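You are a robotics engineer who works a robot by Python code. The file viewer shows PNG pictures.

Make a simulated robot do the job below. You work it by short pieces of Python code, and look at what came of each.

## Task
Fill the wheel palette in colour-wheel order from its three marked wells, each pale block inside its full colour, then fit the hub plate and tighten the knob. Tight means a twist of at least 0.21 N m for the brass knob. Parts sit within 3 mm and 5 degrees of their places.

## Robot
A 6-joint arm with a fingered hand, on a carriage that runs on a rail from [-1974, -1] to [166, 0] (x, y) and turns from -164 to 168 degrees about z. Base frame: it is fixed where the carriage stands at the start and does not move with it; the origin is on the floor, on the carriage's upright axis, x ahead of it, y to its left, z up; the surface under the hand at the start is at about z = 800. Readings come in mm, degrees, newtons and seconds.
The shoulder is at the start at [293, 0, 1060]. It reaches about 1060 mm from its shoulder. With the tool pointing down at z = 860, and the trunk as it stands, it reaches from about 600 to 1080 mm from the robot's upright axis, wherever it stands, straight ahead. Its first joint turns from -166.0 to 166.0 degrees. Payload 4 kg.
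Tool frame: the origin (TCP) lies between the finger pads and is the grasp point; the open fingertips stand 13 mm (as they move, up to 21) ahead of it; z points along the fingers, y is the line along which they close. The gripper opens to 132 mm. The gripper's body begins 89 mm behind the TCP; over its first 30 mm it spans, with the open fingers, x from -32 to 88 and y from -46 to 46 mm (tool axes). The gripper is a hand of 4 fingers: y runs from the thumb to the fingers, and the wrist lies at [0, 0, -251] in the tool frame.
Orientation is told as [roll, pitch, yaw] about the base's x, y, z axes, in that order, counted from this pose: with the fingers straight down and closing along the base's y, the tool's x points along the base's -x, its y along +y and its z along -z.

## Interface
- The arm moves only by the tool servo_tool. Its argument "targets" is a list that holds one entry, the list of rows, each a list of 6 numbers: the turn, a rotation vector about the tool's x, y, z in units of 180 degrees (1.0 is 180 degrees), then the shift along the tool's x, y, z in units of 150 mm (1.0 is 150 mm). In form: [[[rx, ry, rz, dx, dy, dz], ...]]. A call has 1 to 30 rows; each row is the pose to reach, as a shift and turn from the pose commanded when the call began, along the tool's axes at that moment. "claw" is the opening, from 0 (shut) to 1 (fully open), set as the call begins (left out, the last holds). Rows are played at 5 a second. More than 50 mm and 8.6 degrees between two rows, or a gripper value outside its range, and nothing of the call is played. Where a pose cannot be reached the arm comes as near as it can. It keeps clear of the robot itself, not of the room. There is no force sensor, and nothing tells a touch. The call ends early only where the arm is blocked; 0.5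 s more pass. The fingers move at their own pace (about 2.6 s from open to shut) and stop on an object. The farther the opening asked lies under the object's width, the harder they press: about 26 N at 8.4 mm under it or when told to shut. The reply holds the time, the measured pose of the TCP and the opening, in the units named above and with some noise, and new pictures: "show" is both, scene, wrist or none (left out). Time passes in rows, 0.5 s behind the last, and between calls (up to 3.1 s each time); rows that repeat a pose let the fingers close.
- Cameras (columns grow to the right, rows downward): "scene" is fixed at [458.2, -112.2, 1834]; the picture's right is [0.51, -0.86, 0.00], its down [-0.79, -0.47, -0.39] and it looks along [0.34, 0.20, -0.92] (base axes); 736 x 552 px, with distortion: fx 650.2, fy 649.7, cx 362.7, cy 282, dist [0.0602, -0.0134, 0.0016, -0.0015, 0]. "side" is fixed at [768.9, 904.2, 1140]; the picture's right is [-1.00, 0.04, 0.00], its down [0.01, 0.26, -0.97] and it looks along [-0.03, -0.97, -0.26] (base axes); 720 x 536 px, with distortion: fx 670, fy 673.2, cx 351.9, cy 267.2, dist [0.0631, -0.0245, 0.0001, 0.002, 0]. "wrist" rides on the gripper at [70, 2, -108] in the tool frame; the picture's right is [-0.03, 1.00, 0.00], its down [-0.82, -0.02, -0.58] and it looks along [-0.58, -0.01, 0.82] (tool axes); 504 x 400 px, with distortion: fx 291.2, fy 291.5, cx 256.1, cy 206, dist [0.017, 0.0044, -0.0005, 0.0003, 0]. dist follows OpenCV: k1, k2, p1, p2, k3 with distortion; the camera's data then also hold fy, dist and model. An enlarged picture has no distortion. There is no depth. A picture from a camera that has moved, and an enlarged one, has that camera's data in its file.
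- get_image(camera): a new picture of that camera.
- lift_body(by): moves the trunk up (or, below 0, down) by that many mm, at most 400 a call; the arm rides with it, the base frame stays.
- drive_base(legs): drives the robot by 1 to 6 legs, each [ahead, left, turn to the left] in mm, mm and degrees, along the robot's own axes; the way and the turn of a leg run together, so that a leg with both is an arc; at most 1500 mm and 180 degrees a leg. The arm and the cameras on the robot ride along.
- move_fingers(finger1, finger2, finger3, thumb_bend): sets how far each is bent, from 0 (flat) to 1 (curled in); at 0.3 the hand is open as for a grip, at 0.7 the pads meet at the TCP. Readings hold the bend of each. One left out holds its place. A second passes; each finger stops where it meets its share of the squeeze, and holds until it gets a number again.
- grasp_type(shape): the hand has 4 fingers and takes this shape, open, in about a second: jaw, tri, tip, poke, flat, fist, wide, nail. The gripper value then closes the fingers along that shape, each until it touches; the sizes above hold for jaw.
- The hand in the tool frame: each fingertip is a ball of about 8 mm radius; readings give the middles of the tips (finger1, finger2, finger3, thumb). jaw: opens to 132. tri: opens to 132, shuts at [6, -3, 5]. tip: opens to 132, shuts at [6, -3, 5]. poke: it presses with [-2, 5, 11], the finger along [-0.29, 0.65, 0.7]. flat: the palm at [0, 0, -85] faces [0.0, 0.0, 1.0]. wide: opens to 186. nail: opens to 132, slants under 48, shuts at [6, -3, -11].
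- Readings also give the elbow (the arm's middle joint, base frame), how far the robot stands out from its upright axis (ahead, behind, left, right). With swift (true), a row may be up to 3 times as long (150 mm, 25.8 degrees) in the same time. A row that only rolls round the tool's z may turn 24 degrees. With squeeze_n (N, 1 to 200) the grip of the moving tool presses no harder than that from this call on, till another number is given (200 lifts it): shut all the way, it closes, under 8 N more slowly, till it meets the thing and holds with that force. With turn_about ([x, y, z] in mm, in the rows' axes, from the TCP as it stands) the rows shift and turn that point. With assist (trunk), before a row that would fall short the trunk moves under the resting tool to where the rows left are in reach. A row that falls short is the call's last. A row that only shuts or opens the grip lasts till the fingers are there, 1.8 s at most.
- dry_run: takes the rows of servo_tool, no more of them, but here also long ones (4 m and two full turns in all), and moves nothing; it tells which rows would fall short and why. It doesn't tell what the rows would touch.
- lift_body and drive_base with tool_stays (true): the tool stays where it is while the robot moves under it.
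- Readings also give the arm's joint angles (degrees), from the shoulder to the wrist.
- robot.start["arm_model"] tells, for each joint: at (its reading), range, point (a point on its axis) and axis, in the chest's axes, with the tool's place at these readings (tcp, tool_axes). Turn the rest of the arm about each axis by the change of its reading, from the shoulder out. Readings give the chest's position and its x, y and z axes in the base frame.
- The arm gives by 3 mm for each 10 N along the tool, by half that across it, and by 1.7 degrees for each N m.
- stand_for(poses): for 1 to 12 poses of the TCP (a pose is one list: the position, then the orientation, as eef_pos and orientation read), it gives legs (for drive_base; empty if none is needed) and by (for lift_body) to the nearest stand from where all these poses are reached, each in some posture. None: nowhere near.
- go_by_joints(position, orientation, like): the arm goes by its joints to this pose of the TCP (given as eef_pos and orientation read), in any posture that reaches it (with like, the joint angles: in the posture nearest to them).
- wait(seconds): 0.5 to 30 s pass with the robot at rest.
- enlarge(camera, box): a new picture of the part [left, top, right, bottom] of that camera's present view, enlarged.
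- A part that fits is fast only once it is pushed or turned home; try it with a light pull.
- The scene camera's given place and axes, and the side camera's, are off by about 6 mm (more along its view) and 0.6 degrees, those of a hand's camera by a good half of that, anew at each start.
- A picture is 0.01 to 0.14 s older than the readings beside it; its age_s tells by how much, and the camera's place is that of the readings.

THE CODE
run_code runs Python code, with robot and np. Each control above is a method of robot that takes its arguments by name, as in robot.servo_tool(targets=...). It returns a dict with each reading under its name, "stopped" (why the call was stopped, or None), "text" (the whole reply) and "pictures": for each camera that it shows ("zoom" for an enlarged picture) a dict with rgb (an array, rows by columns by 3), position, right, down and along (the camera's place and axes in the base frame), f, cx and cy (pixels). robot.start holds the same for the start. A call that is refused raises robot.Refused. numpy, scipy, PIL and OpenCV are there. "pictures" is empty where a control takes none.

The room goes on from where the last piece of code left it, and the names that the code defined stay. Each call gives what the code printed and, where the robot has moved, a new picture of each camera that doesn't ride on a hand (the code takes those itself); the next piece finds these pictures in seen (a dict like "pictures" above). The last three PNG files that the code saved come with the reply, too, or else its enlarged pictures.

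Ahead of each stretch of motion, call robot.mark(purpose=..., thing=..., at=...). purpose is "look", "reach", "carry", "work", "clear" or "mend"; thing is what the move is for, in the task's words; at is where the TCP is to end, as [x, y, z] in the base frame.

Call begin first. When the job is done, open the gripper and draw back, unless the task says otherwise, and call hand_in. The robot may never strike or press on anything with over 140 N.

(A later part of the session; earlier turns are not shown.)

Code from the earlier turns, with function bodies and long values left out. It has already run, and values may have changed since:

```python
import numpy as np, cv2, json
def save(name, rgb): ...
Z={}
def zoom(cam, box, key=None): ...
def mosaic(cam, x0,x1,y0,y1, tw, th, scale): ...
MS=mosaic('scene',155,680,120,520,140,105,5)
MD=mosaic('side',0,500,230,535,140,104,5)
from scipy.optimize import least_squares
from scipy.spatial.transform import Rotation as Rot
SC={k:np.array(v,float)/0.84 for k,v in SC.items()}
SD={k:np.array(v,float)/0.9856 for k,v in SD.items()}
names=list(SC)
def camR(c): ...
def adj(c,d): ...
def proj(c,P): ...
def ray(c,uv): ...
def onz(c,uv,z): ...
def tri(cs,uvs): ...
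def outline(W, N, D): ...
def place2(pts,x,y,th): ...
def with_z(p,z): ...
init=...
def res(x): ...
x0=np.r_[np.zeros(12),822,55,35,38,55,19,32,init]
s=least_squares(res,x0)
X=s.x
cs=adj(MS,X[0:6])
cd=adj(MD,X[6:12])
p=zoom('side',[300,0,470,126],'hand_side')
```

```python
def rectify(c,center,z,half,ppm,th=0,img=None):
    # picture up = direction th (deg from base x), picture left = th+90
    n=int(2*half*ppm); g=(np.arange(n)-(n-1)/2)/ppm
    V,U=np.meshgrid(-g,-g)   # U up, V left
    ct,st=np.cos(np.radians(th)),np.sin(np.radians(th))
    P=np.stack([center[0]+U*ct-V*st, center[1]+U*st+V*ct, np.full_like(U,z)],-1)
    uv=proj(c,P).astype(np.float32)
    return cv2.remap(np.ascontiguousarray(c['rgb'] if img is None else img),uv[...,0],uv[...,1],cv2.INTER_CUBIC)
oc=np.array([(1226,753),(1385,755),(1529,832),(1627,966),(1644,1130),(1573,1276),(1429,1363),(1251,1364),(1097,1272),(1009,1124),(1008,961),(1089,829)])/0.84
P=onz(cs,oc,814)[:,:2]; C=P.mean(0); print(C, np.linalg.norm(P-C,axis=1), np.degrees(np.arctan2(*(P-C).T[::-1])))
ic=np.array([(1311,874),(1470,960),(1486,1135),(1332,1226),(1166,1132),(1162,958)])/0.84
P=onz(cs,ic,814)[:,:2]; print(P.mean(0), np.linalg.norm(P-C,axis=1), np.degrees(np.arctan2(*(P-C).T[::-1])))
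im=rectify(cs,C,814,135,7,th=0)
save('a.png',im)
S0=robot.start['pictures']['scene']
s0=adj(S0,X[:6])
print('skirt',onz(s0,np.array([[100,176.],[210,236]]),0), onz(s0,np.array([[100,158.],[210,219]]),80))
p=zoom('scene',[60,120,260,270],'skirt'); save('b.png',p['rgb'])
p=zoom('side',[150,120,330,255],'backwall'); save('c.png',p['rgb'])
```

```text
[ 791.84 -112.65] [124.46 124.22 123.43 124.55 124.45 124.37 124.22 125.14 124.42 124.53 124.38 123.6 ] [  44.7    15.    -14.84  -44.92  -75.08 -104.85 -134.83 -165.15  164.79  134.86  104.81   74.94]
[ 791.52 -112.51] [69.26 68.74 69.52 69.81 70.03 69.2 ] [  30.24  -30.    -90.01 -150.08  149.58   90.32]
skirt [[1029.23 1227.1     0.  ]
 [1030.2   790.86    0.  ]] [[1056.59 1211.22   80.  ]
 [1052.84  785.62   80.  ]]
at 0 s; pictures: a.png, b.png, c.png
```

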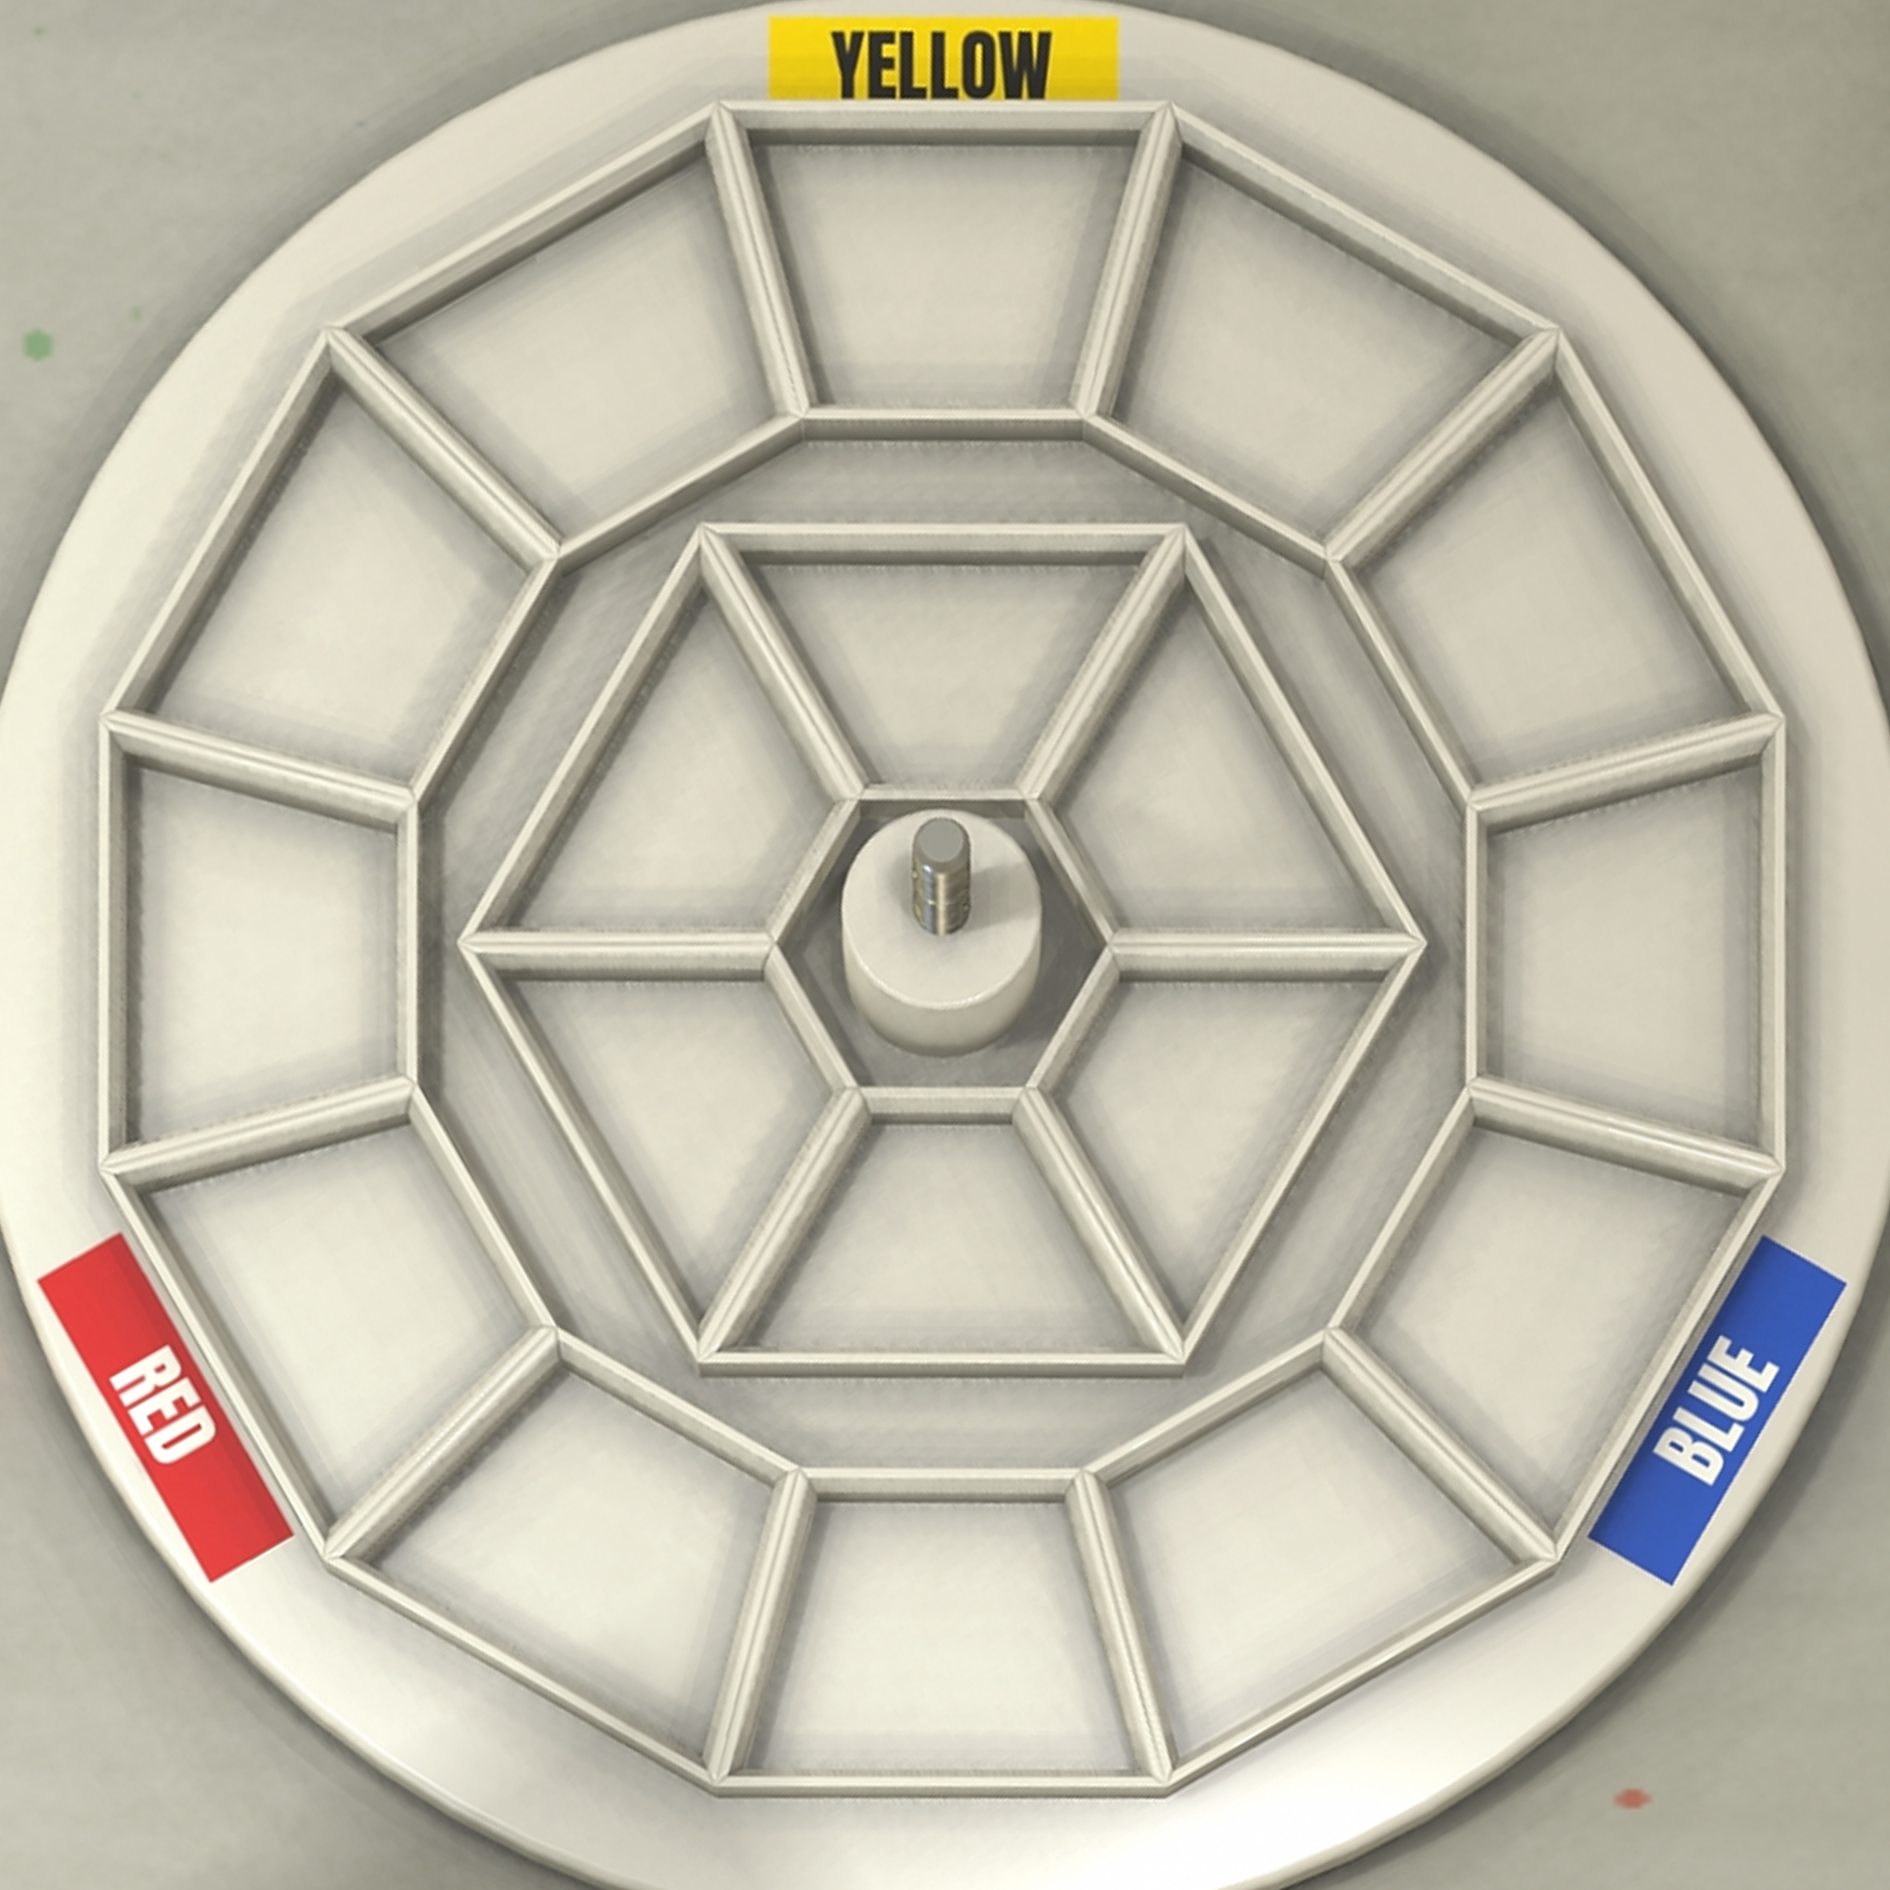

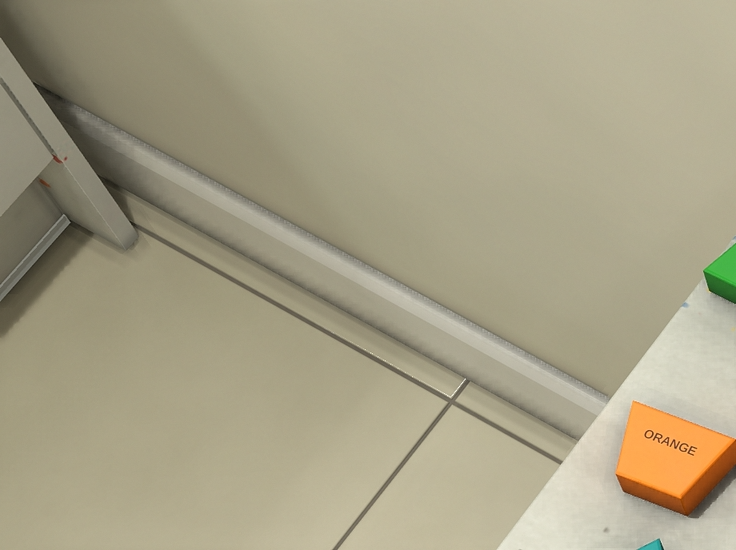

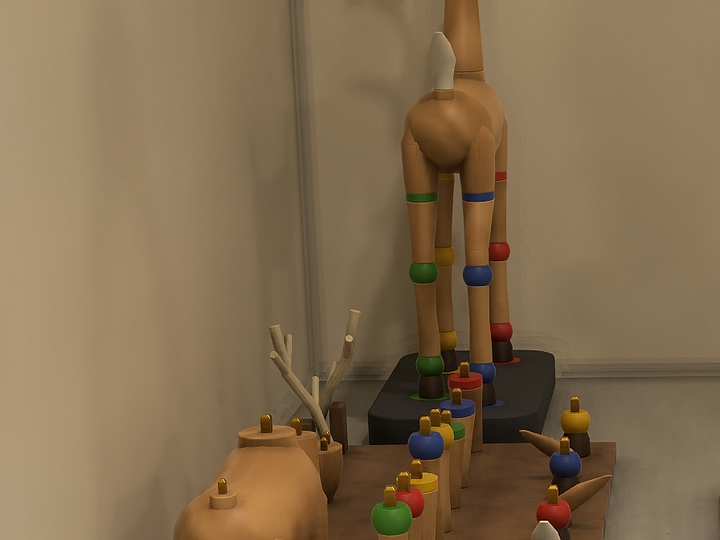

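```python
p=zoom('side',[335,40,445,122],'hand_side0')
p=zoom('scene',[560,430,680,520],'hand_scene0')
W0=robot.get_image(camera='wrist')['pictures']['wrist']
W0z=[zoom('wrist',b) for b in ([300,40,504,202],[300,130,504,292],[0,100,204,262],[150,100,354,262])]
robot.mark(purpose='reach',thing='colour block',at=[660,-351,1100])
r=robot.grasp_type(shape='tri'); print(r['text'])
p=zoom('side',[335,40,445,122],'hand_side1'); save('a.png',p['rgb'])
w=robot.get_image(camera='wrist'); save('b.png',w['pictures']['wrist']['rgb'])
```

```text
clock: 0.9
eef_pos: [660.1, -350.8, 1100.0]
orientation: [0.0, 0.0, 0.1]
width: 131.9
shape: tri
bend: [0.3, 0.3, 0.3, 0.3]
fingertips: [[17.7, 74.5, 5.5], [-17.5, 74.4, 4.7], [-17.6, -74.6, 4.4], [18.1, -74.0, 5.1]]
joint angles: [43.6, 14.7, 0.0, 98.0, 0.0, 67.3, -133.6]
elbow: [398.6, -99.6, 1462.9]
trunk travel left (down, up): [-375.0, 253.0]
robot x, y, heading: [-3.8, 0.7, -0.1]
stands out: [720.0, 2204.0, 247.0, 434.0]
chest position: [292.9, 1.5, 1060.4]
chest axes: [[1.0, 0.0, 0.0], [0.0, 1.0, 0.0], [0.0, 0.0, 1.0]]
at 1 s; pictures: scene, side, a.png, b.png
```

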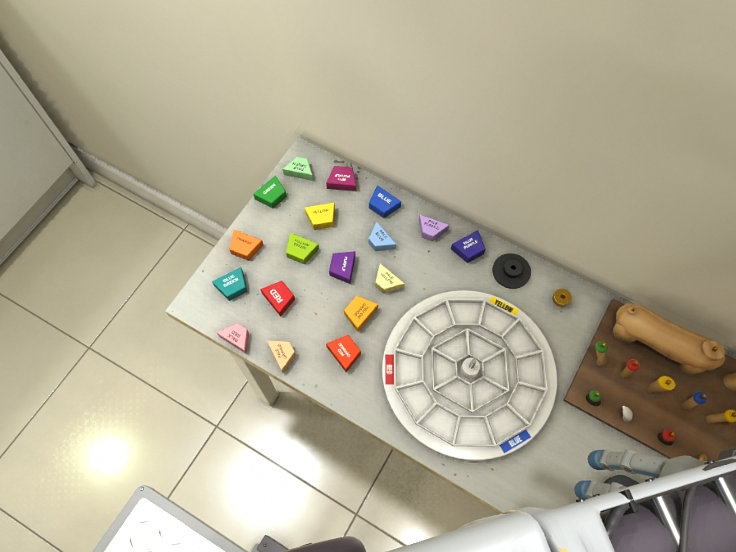

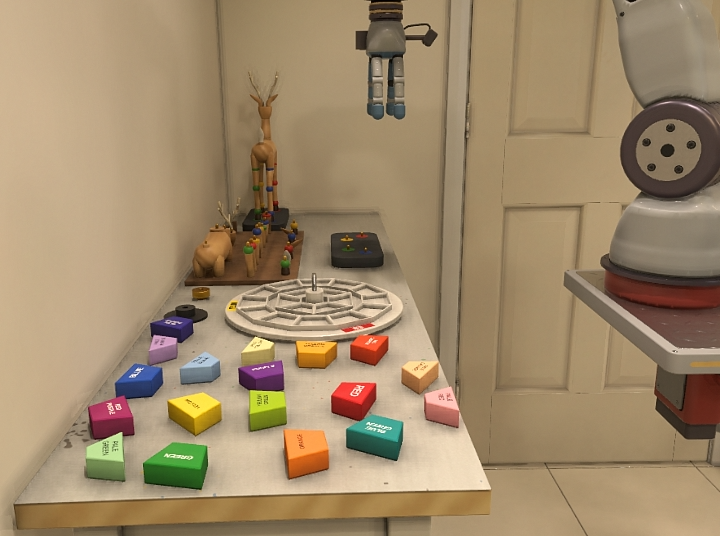

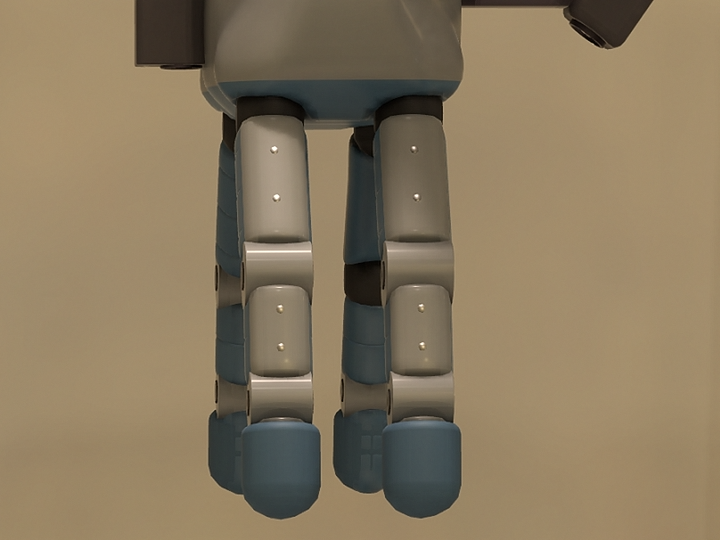

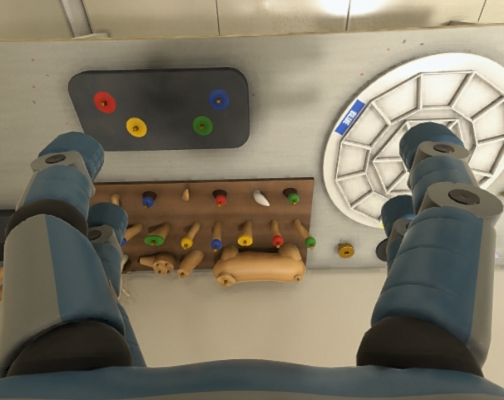

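```python
R0=np.diag([-1.,1,-1])
def Rrpy(o): return Rot.from_euler('xyz',o,degrees=True).as_matrix()@R0
def Ryaw(yaw,lean=(0,0,0)):  # lean: rotvec in base frame (deg), applied after yaw
    return Rot.from_rotvec(np.radians(lean)).as_matrix()@Rot.from_euler('z',yaw,degrees=True).as_matrix()@R0
ST=dict(p=np.array([660.1,-350.8,1100.0]),yaw=0.0,lean=np.zeros(3),last=robot.start)
LOG=[]
def brief(r):
    print('t',r['clock'],'pos',r['eef_pos'],'ori',r['orientation'],'w',r['width'],'stop',r['stopped'],'| cmd',ST['p'],round(ST['yaw'],2),ST['lean'])
    print('   tips',r['fingertips'],'J',r['joint angles'])
def rows_of(Q):
    Rc=Ryaw(ST['yaw'],ST['lean']); out=[]
    for q in Q:
        R=Ryaw(q[3],q[4:7]); rv=Rot.from_matrix(Rc.T@R).as_rotvec()/np.pi
        out.append([*map(float,rv),*map(float,Rc.T@(q[:3]-ST['p'])/150)])
    return out
def cur(): return np.r_[ST['p'],ST['yaw'],ST['lean']]
def Qp(p,yaw=None,lean=None): return np.r_[p, ST['yaw'] if yaw is None else yaw, ST['lean'] if lean is None else lean].astype(float)
def timepath(D,vmax=46,wmax=8.0,acc=16,vfun=None):
    # D dense path (n,7); returns rows sampled with smooth speed
    dp=np.linalg.norm(np.diff(D[:,:3],axis=0),axis=1); da=np.sqrt(np.diff(D[:,3])**2+(np.diff(D[:,4:],axis=0)**2).sum(1))
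    ds=np.maximum(np.maximum(dp,da*vmax/wmax),1e-6); s=np.r_[0,np.cumsum(ds)]
    v=np.full(len(D),float(vmax))
    if vfun is not None: v=np.minimum(v,vfun(D))
    v[0]=v[-1]=0
    for i in range(1,len(D)): v[i]=min(v[i],np.sqrt(v[i-1]**2+2*acc*ds[i-1]))
    for i in range(len(D)-2,-1,-1): v[i]=min(v[i],np.sqrt(v[i+1]**2+2*acc*ds[i]))
    t=np.r_[0,np.cumsum(2*ds/np.maximum(v[1:]+v[:-1],1e-6))]
    n=max(1,int(np.ceil(t[-1]))); tt=np.linspace(0,t[-1],n+1)[1:]
    return np.stack([np.interp(tt,t,D[:,k]) for k in range(7)],1)
def line(a,b,n=200): return a+(b-a)*np.linspace(0,1,n)[:,None]
def play(Q,claw=None,quiet=False,**kw):
    Q=np.asarray(Q,float); r=None
    for i in range(0,len(Q),30):
        q=Q[i:i+30]; a=dict(targets=[rows_of(q)],**kw)
        if claw is not None and i==0: a['claw']=float(claw)
        r=robot.servo_tool(**a)
        ST['p']=q[-1,:3].copy(); ST['yaw']=float(q[-1,3]); ST['lean']=q[-1,4:7].copy(); ST['last']=r
        LOG.append((cur(),r['eef_pos'],r['orientation'],r['width'],r['fingertips'],r['joint angles']))
        if r['stopped']:
            print('STOPPED',r['text']); break
    if not quiet: brief(r)
    return r
VIEWS=[]
def snap(tag,zooms=()):
    w=robot.get_image(camera='wrist')['pictures']['wrist']
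    v=dict(tag=tag,pic=w,cmd=cur(),r=ST['last'],zooms=[zoom('wrist',list(b)) for b in zooms]); VIEWS.append(v); return v
VIEWS.append(dict(tag='start',pic=W0,cmd=cur(),r=robot.start,zooms=W0z))
robot.mark(purpose='reach',thing='red orange block',at=[717,77,830])
Q=timepath(line(cur(),Qp([692,-110,975],38)))
print(len(Q))
r=play(Q,claw=0.42)
print(r['text'])
v=snap('pass1'); save('a.png',v['pic']['rgb'])
print({a:b for a,b in v['pic'].items() if a!='rgb'})
p=zoom('side',[330,60,560,232],'hand_side2'); save('b.png',p['rgb'])
```

```text
9
t 3.2 pos [692.6, -110.5, 975.6] ori [0.0, 0.2, 37.6] w 55.3 stop None | cmd [ 692. -110.  975.] 38.0 [0. 0. 0.]
   tips [[18.1, 35.1, 5.3], [-17.3, 34.7, 5.4], [-18.2, -34.1, 4.5], [18.0, -36.0, 5.0]] J [15.3, 11.4, 0.0, 124.1, -0.2, 44.6, -142.9]
clock: 3.2
eef_pos: [692.6, -110.5, 975.6]
orientation: [0.0, 0.2, 37.6]
width: 55.3
shape: tri
bend: [0.54, 0.54, 0.54, 0.53]
fingertips: [[18.1, 35.1, 5.3], [-17.3, 34.7, 5.4], [-18.2, -34.1, 4.5], [18.0, -36.0, 5.0]]
joint angles: [15.3, 11.4, 0.0, 124.1, -0.2, 44.6, -142.9]
elbow: [411.5, -30.7, 1466.6]
joints allow a turn about the tool's z of: [310.0, -30.0]
trunk travel left (down, up): [-375.0, 253.0]
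robot x, y, heading: [-3.8, 0.7, -0.1]
stands out: [757.0, 2204.0, 247.0, 238.0]
chest position: [292.9, 1.5, 1060.4]
chest axes: [[1.0, 0.0, 0.0], [0.0, 1.0, 0.0], [0.0, 0.0, 1.0]]
{'position': array([ 637.7, -151.5, 1084.8]), 'right': array([-0.59,  0.81,  0.  ]), 'down': array([0.66, 0.48, 0.57]), 'along': array([ 0.46,  0.34, -0.82]), 'f': 291.2, 'cx': 256.1, 'cy': 206.0, 'fy': 291.5, 'dist': array([ 0.02,  0.  , -0.  ,  0.  ,  0.  ]), 'model': 'radial', 'age_s': 0.036}
at 3 s; pictures: scene, side, a.png, b.png
```

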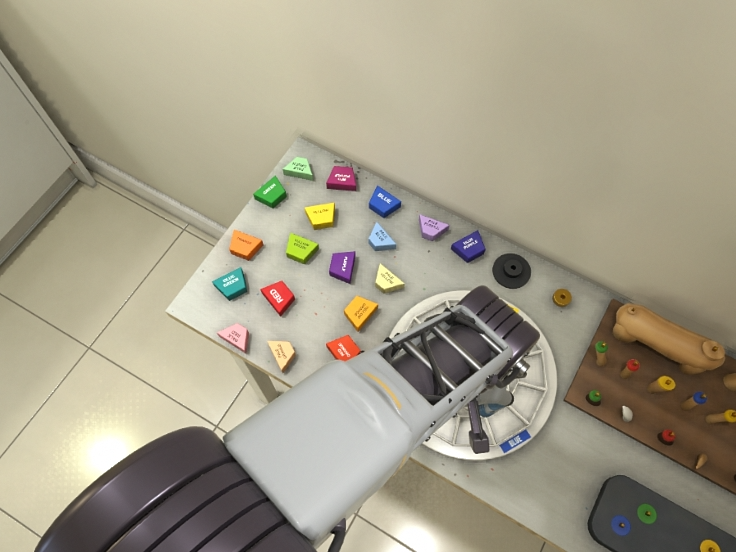

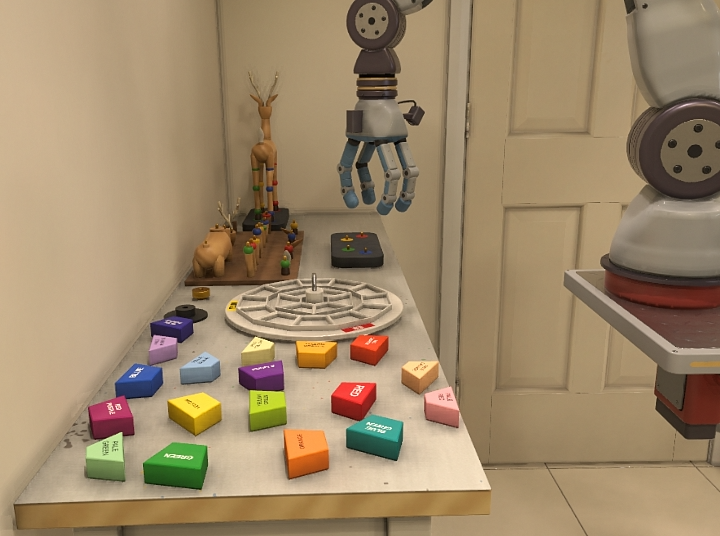

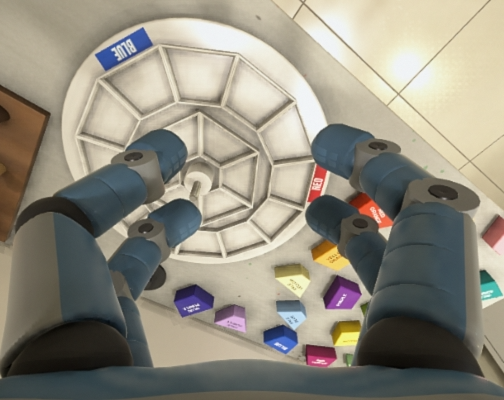

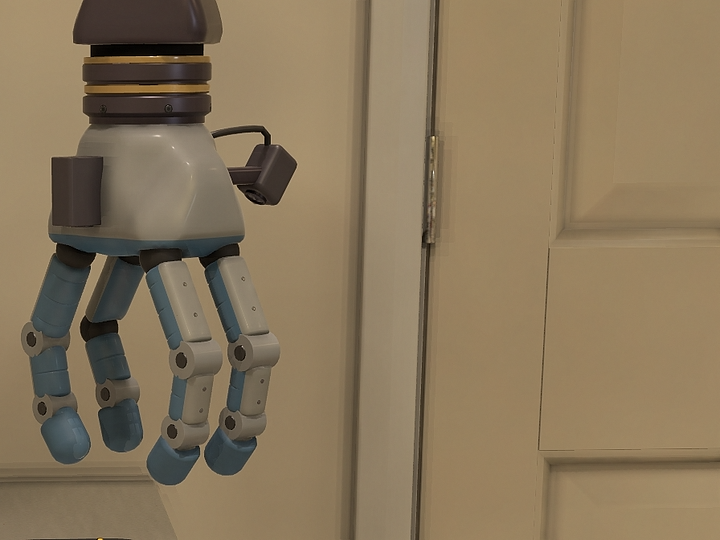

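```python
p=zoom('side',[318,128,438,218],'hand_side2b'); save('a.png',p['rgb'])
p=zoom('side',[300,0,460,120],'wrist_side2'); save('b.png',p['rgb'])
p=zoom('wrist',[290,100,490,259],'fing_w2'); save('c.png',p['rgb'])
VIEWS[-1]['zooms']=[zoom('wrist',b) for b in ([60,10,260,169],[160,10,360,169],[60,130,260,289],[160,130,360,289],[160,240,400,399],[304,160,504,319])]
for k in ('hand_side2b','wrist_side2','fing_w2'): print({a:b for a,b in Z[k].items() if a!='rgb'})
```

```text
{'position': array([ 768.9,  904.2, 1140. ]), 'right': array([-1.  ,  0.04,  0.  ]), 'down': array([ 0.01,  0.26, -0.97]), 'along': array([-0.03, -0.97, -0.26]), 'f': 4026.2, 'cx': 203.6, 'cy': 831.9, 'age_s': 0.11}
{'position': array([ 768.9,  904.2, 1140. ]), 'right': array([-1.  ,  0.04,  0.  ]), 'down': array([ 0.01,  0.26, -0.97]), 'along': array([-0.03, -0.97, -0.26]), 'f': 3029.4, 'cx': 234.0, 'cy': 1195.1, 'age_s': 0.11}
{'position': array([ 637.7, -151.5, 1084.8]), 'right': array([-0.59,  0.81,  0.  ]), 'down': array([0.66, 0.48, 0.57]), 'along': array([ 0.46,  0.34, -0.82]), 'f': 726.8, 'cx': -78.3, 'cy': 263.4, 'age_s': 0.036}
at 3 s; pictures: a.png, b.png, c.png
```

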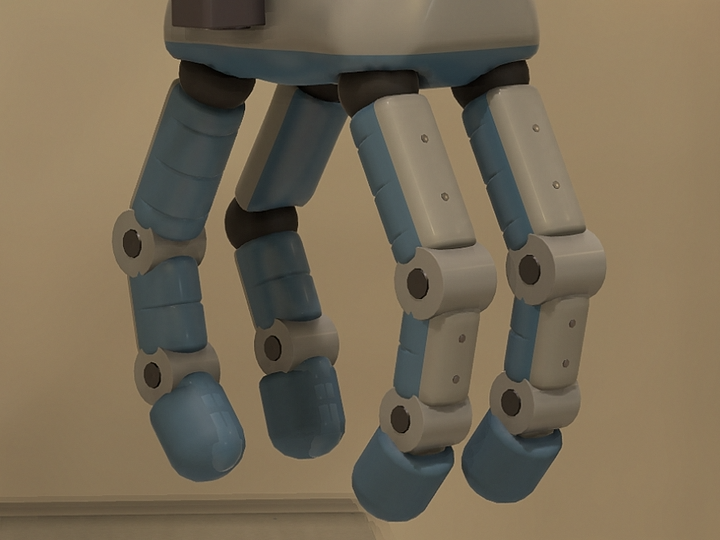

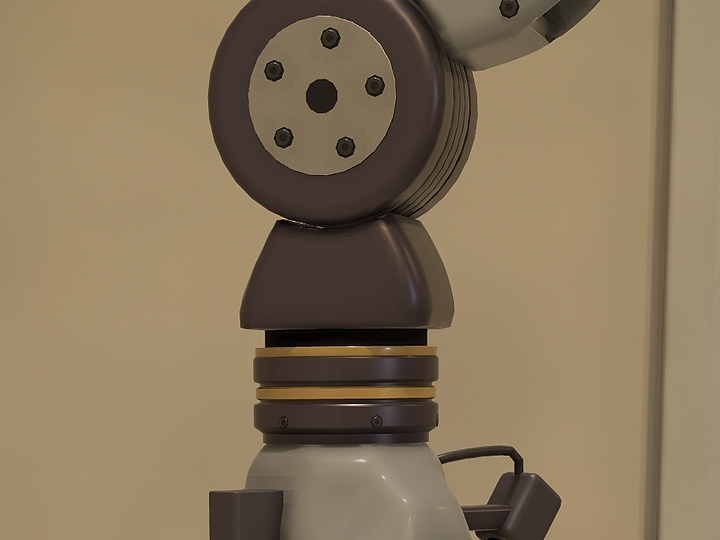

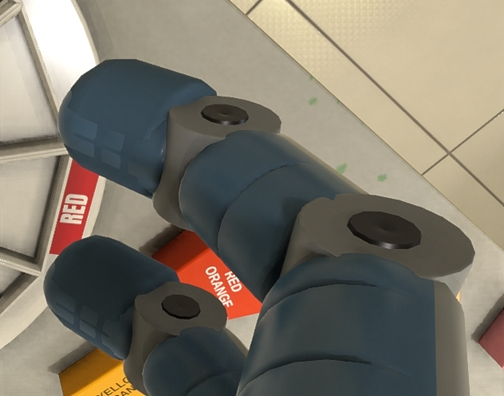

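```python
r=ST['last']; Rt=Rrpy(r['orientation']); pt=np.array(r['eef_pos'])
def in_tool_plane(c,uv,xplane,Rt=Rt,pt=pt):
    d=Rt.T@ray(c,np.array(uv,float)); o=Rt.T@(c['position']-pt); t=(xplane-o[0])/d[0]; return o+t*d
c=adj(Z['hand_side2b'],X[6:12])
for nm,uv in dict(pip2=(418,284),dip2=(400,420),pip3=(132,243),dip3=(151,374)).items(): print(nm,in_tool_plane(c,uv,-28))
for nm,uv in dict(tip2=(389,485),tip3=(208,446),base2=(378,92),base3=(215,80)).items(): print(nm,in_tool_plane(c,uv,-18))
c=Z['fing_w2']
for nm,uv in dict(pip1=(385,228),dip1=(225,113)).items(): print(nm,in_tool_plane(c,uv,28))
print(in_tool_plane(c,(180,305),-8))
c=adj(Z['wrist_side2'],X[6:12])
d=np.linalg.norm(pt+[0,40,251]-c['position']); print('wrist radius',113/c['f']*d*0.93)
print((VIEWS[-1]['pic']['position']-pt)@Rt, camR(VIEWS[-1]['pic'])@Rt)
print((W0['position']-robot.start['eef_pos'])@Rrpy([0,0,0.1]), camR(W0)@Rrpy([0,0,0.1]))
```

```text
pip2 [-28.    53.24 -41.3 ]
dip2 [-28.    47.12  -7.91]
pip3 [-28.   -55.43 -41.42]
dip3 [-28.   -48.27  -8.25]
tip2 [-18.    32.3   11.21]
tip3 [-18.   -37.46  10.38]
base2 [-18.    27.83 -84.27]
base3 [-18.   -33.51 -83.59]
pip1 [ 28.    47.28 -46.51]
dip1 [ 28.    40.95 -17.48]
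[ -8.    42.49 -13.73]
wrist radius 34.08125187216708
[  68.89    1.01 -108.96] [[-0.02  1.   -0.  ]
 [-0.82 -0.02 -0.58]
 [-0.58 -0.01  0.82]]
[  67.9     1.52 -107.7 ] [[-0.03  1.   -0.  ]
 [-0.82 -0.02 -0.58]
 [-0.58 -0.02  0.82]]
at 3 s; pictures: none, as the robot has not moved
```

```python
from scipy.ndimage import map_coordinates, gaussian_filter, gaussian_filter1d
def wmosaic(scale=3,box=(0,0,504,400),tw=168,th=133):
    x0,y0,x1,y1=box
    base=robot.get_image(camera='wrist')['pictures']['wrist']
    xs=np.linspace(x0,x1-tw,max(1,int(np.ceil((x1-x0-tw)/(tw-14)))+1)).astype(int); ys=np.linspace(y0,y1-th,max(1,int(np.ceil((y1-y0-th)/(th-14)))+1)).astype(int)
    tiles=[zoom('wrist',[int(x),int(y),int(x+tw),int(y+th)]) for y in ys for x in xs]
    return merge(tiles,base,scale,box),base
def merge(tiles,base,scale,box):
    x0,y0,x1,y1=box
    F=base['f']*scale; cx=(base['cx']-x0)*scale; cy=(base['cy']-y0)*scale
    Wm=int((x1-x0)*scale); Hm=int((y1-y0)*scale)
    acc=np.zeros((Hm,Wm,3),np.float32); wt=np.zeros((Hm,Wm),np.float32)
    for t in tiles:
        s=F/t['f']; M=np.array([[s,0,cx-s*t['cx']],[0,s,cy-s*t['cy']]])
        h,w=t['rgb'].shape[:2]; yy,xx=np.mgrid[0:h,0:w]
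        m=np.clip(np.minimum(np.minimum(xx,w-1-xx),np.minimum(yy,h-1-yy)).astype(np.float32)-1,0,30)/30
        a=cv2.warpAffine(t['rgb'].astype(np.float32),M,(Wm,Hm),flags=cv2.INTER_LINEAR); mm=cv2.warpAffine(m,M,(Wm,Hm),flags=cv2.INTER_LINEAR)
        acc+=a*mm[...,None]; wt+=mm
    img=(acc/np.maximum(wt,1e-6)[...,None]).clip(0,255).astype(np.uint8)
    return dict(rgb=img,f=F,cx=cx,cy=cy,position=base['position'],right=base['right'],down=base['down'],along=base['along'])
M1,b1=wmosaic(); VIEWS[-1]['M']=M1
print(b1['position'],b1['right'].tolist(),b1['down'].tolist())
VIEWS[0]['M']=merge(W0z,W0,3,(0,0,504,400))
save('a.png',M1['rgb']); save('b.png',VIEWS[0]['M']['rgb'])
```

```text
[ 637.7 -151.5 1084.8] [-0.5909, 0.8067, 0.001] [0.6608, 0.4832, 0.5744]
at 3 s; pictures: a.png, b.png
```

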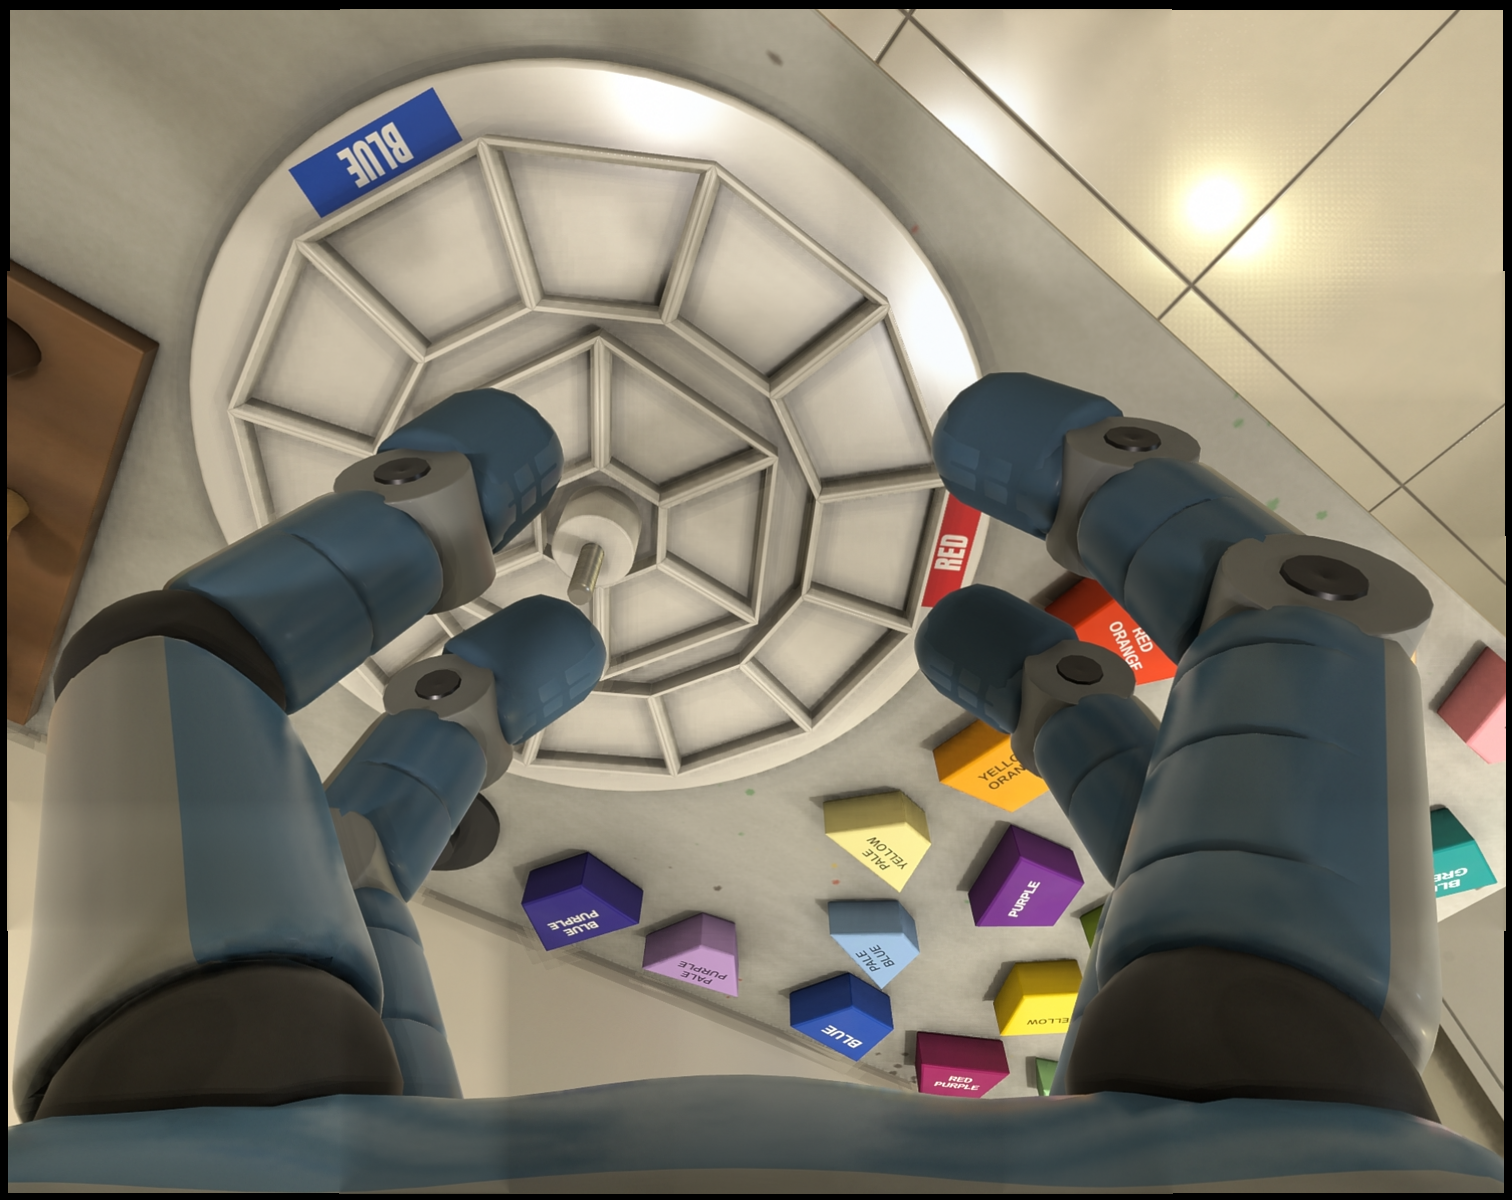

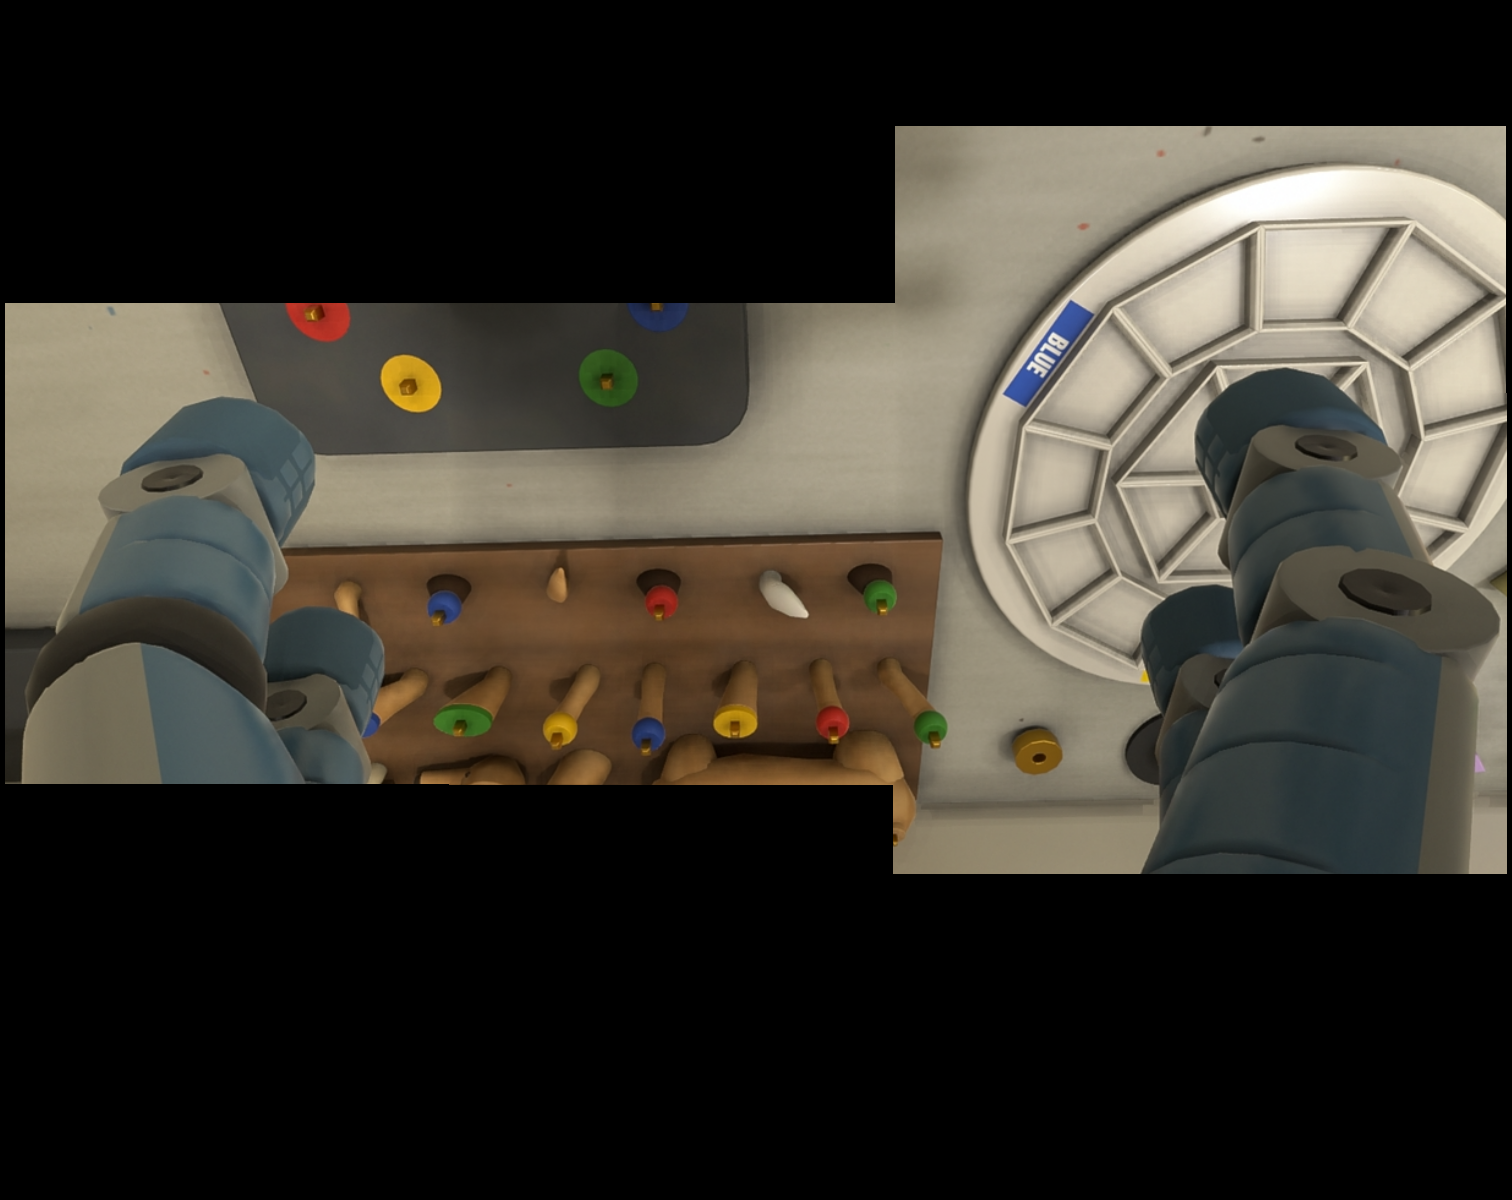

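```python
def wadj(c,he,dv=np.zeros(6)):
    # he: offset in camera axes (3 shift,3 rot deg); dv: per-view error in base axes
    R=camR(c); c2=dict(c)
    pos=np.array(c['position'])+he[:3]@R+dv[:3]
    R2=Rot.from_rotvec(np.radians(he[3:6])).as_matrix().T@R@Rot.from_rotvec(np.radians(dv[3:6])).as_matrix().T
    c2['right'],c2['down'],c2['along']=R2; c2['position']=pos; return c2
def polar(C,r,a,z): 
    a=np.radians(np.asarray(a,float)); return np.stack([C[0]+r*np.cos(a),C[1]+r*np.sin(a),np.full_like(a,z)],-1)
PTS={ # view -> list of (kind, angle, uv)
 'scene':[('o',a,uv) for a,uv in zip([45,15,-15,-45,-75,-105,-135,-165,165,135,105,75],oc)]+[('h',a,uv) for a,uv in zip([30,-30,-90,-150,150,90],ic)]+[('post',0,np.array([1337,1014])/0.84)],
 'side':[('o',105,np.array([1657,467])/0.9856),('o',75,np.array([1431,471])/0.9856),('o',45,np.array([1249,438])/0.9856),('o',135,np.array([1843,429])/0.9856),('o',165,np.array([1930,367])/0.9856),('o',15,np.array([1164,377])/0.9856),('o',-75,np.array([1467,239])/0.9856),('o',-105,np.array([1646,237])/0.9856),('post',0,np.array([1547,213])/0.9856)],
 0:[('o',-135,(1112,307)),('o',-105,(1023,426)),('o',-75,(1006,542)),('o',-45,(1052,625)),('o',-165,(1256,223)),('o',165,(1413,218)),('h',-90,(1116,485)),('h',-150,(1214,363)),('h',150,(1368,362))],
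 1:[('o',-135,(480,136)),('o',-105,(297,240)),('o',-75,(227,412)),('o',-165,(717,162)),('o',165,(889,305)),('o',105,(908,633)),('o',75,(812,731)),('o',45,(675,775)),('o',15,(524,766)),('h',-150,(599,335)),('h',150,(778,458)),('h',90,(757,624)),('post',0,(581,592))]}
for k in (0,1):
    c=VIEWS[k]['M']
    for kind,a,uv in PTS[k][:3]: print(k,kind,a,uv,proj(c,polar([792,-113],124.4,a,820)))
```

```text
0 o -135 (1112, 307) [1116.43  304.91]
0 o -105 (1023, 426) [1023.51  427.78]
0 o -75 (1006, 542) [1005.56  545.82]
1 o -135 (480, 136) [467.7  117.41]
1 o -105 (297, 240) [276.22 223.48]
1 o -75 (227, 412) [208.76 401.21]
at 3 s; pictures: none, as the robot has not moved
```

```python
WELL={'yellow':0,'yellow orange':30,'orange':60,'red orange':90,'red':120,'red purple':150,'purple':180,'blue purple':-150,'blue':-120,'blue green':-90,'green':-60,'yellow green':-30,
 'pale yellow':0,'pale orange':60,'pale red':120,'pale purple':180,'pale blue':-120,'pale green':-60}
PAR=dict(scene=X[0:6].copy(),side=X[6:12].copy(),he=np.zeros(6),zt=np.array([800.]),H=np.array([22.]),full=X[13:16].copy(),pale=X[16:19].copy(),
         pal=np.array([791.7,-112.6,0.]),pz=np.array([812.5,820.,863.]),ap=np.array([120.3,74.9,60.,20.5]),v0=np.zeros(6),v1=np.zeros(6))
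for i,n in enumerate(names): PAR[n]=X[19+3*i:22+3*i].copy()
def solve(P,free,fun,loss='soft_l1',**kw):
    sizes=[len(P[k]) for k in free]; idx=np.cumsum([0]+sizes)
    def unpack(x):
        Q=dict(P)
        for k,a,b in zip(free,idx[:-1],idx[1:]): Q[k]=x[a:b]
        return Q
    s=least_squares(lambda x:fun(unpack(x)),np.concatenate([P[k] for k in free]),loss=loss,**kw)
    Q=unpack(s.x.copy())
    try:
        sd=np.sqrt(np.diag(np.linalg.pinv(s.jac.T@s.jac))); SDV={k:sd[a:b] for k,a,b in zip(free,idx[:-1],idx[1:])}
    except Exception: SDV=None
    return Q,s,SDV
def getcam(P,k):
    if k=='scene': return adj(MS,P['scene'])
    if k=='side': return adj(MD,P['side'])
    return wadj(VIEWS[k]['M'],P['he'],P.get('v%d'%k,np.zeros(6)))
def palpt(P,kind,a):
    C=P['pal']
    if kind=='o': return polar(C,P['ap'][0]/np.cos(np.radians(15)),a+C[2],P['pz'][1])
    if kind=='h': return polar(C,P['ap'][2]/np.cos(np.radians(30)),a+C[2],P['pz'][1])
    if kind=='post': return np.array([C[0],C[1],P['pz'][2]])
def shape_of(P,n): return P['pale'] if n.startswith('pale') else P['full']
WB={1:{'pale yellow':{0:(901,891)},'pale blue':{0:(883,989)},'purple':{0:(974,927),1:(1052,925)},'blue purple':{0:(549,950),1:(642,923)},'blue':{0:(857,1061)},'pale purple':{0:(739,997),1:(643,959)}}}
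def priors(P,views):
    r=[P['scene'][:3]/5,P['scene'][3:]/0.45,P['side'][:3]/5,P['side'][3:]/0.45,P['he'][:3]/3,P['he'][3:]/0.3,(P['zt']-800)/0.5]
    for k in views: r+=[P['v%d'%k][:3]/0.6,P['v%d'%k][3:]/0.12]
    return r
def f1(P):
    r=[]; cams={k:getcam(P,k) for k in PTS}
    for k,L in PTS.items():
        r.append((proj(cams[k],np.array([palpt(P,kd,a) for kd,a,_ in L]))-np.array([uv for _,_,uv in L])).ravel()/1.5)
    for n in names:
        V=with_z(place2(outline(*shape_of(P,n)),*P[n]),P['zt'][0]+P['H'][0])
        r+=[(proj(cams['scene'],V)-SC[n]).ravel()/1.5,(proj(cams['side'],V)-SD[n]).ravel()/1.5]
        for j,uv in WB[1].get(n,{}).items(): r.append((proj(cams[1],V[j])-uv)/1.5)
    r+=priors(P,[0,1])+[(P['H']-21.5)/0.3]
    return np.concatenate(r)
PAR,s,SDV=solve(PAR,['scene','side','he','zt','H','full','pale','pal','pz','ap','v0','v1']+names,f1)
print(np.sqrt(np.mean(s.fun**2)))
for k in ['scene','side','he','zt','H','full','pale','pal','pz','ap','v0','v1','red orange','red purple']: print(k,PAR[k],SDV[k])
```

```text
5.0542887829838765
scene [ 1.52 -0.24 -2.21  0.46 -0.3   0.15] [2.94 2.96 3.68 0.14 0.15 0.19]
side [-1.18 -1.89  5.68  0.1  -0.31 -0.  ] [3.72 3.98 1.49 0.05 0.04 0.19]
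he [ 1.3   1.02 -6.5  -0.04  0.04  0.21] [2.08 1.95 1.63 0.15 0.19 0.2 ]
zt [799.9] [0.51]
H [21.47] [0.3]
full [54.72 34.26 37.84] [0.25 0.21 0.17]
pale [56.37 19.31 31.89] [0.36 0.31 0.18]
pal [ 792.01 -109.96    0.04] [2.21 2.15 0.19]
pz [822.65 819.69 861.57] [0.   0.65 1.18]
ap [119.44  73.1   59.68  17.51] [0.43 0.   0.27 0.  ]
v0 [ 0.01  0.08  0.27  0.07 -0.   -0.09] [0.58 0.59 0.66 0.13 0.11 0.14]
v1 [-0.02 -0.05 -0.14 -0.03 -0.03  0.06] [0.58 0.59 0.6  0.11 0.11 0.12]
red orange [717.82  78.39 157.97] [2.12 2.1  0.47]
red purple [ 998.37  254.48 -155.13] [2.79 2.76 0.4 ]
at 3 s; pictures: none, as the robot has not moved
```

```python
cams={k:getcam(PAR,k) for k in PTS}
for k,L in PTS.items():
    print(k,np.round(proj(cams[k],np.array([palpt(PAR,kd,a) for kd,a,_ in L]))-np.array([uv for _,_,uv in L]),1).tolist())
for n in WB[1]:
    V=with_z(place2(outline(*shape_of(PAR,n)),*PAR[n]),PAR['zt'][0]+PAR['H'][0]); print(n,np.round(proj(cams[1],V)).tolist(),WB[1][n])
```

```text
scene [[-1.7, 1.0], [0.2, 0.0], [2.7, -0.6], [-0.4, 1.3], [-0.4, 0.1], [-1.1, 1.3], [-1.6, 1.2], [0.8, -2.0], [0.5, 0.9], [0.2, 0.6], [-0.6, 1.1], [-2.0, -1.2], [0.8, 0.2], [1.3, -0.4], [-0.9, 0.1], [-0.3, -1.3], [2.3, 0.4], [0.0, -1.0], [1.4, -0.6]]
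side [[-1.8, 0.1], [0.5, 0.1], [-0.4, -1.1], [-2.4, -2.3], [0.6, -0.9], [-0.1, 2.0], [-0.9, 0.4], [0.0, -0.4], [0.9, 2.6]]
0 [[0.2, -1.0], [-0.7, 0.4], [-0.6, -0.0], [-1.6, 1.3], [3.8, 0.9], [0.7, 0.7], [-1.0, -1.4], [2.1, 1.0], [-0.6, -2.8]]
1 [[0.2, 1.8], [-1.7, -0.7], [1.4, -2.2], [-2.9, 3.4], [0.4, -0.7], [6.0, -2.1], [-0.2, 0.4], [0.3, 1.2], [2.1, -0.8], [0.0, -0.0], [0.6, -1.6], [1.2, -1.1], [-1.7, 3.2]]
pale yellow [[900.0, 893.0], [826.0, 834.0], [907.0, 823.0], [932.0, 844.0]] {0: (901, 891)}
pale blue [[882.0, 989.0], [831.0, 935.0], [904.0, 934.0], [921.0, 953.0]] {0: (883, 989)}
purple [[976.0, 926.0], [1021.0, 856.0], [1085.0, 883.0], [1054.0, 926.0]] {0: (974, 927), 1: (1052, 925)}
blue purple [[640.0, 924.0], [547.0, 951.0], [523.0, 904.0], [583.0, 885.0]] {0: (549, 950), 1: (642, 923)}
blue [[857.0, 1061.0], [791.0, 1026.0], [853.0, 1005.0], [894.0, 1029.0]] {0: (857, 1061)}
pale purple [[739.0, 997.0], [643.0, 968.0], [702.0, 946.0], [735.0, 956.0]] {0: (739, 997), 1: (643, 959)}
at 3 s; pictures: none, as the robot has not moved
```

```python
from scipy.spatial import ConvexHull
from matplotlib.path import Path as MPath
```

```text
Traceback (most recent call last):
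  File "code15", line 3, in <module>
    from matplotlib.path import Path as MPath
ModuleNotFoundError: No module named 'matplotlib'
at 3 s; pictures: none, as the robot has not moved
```

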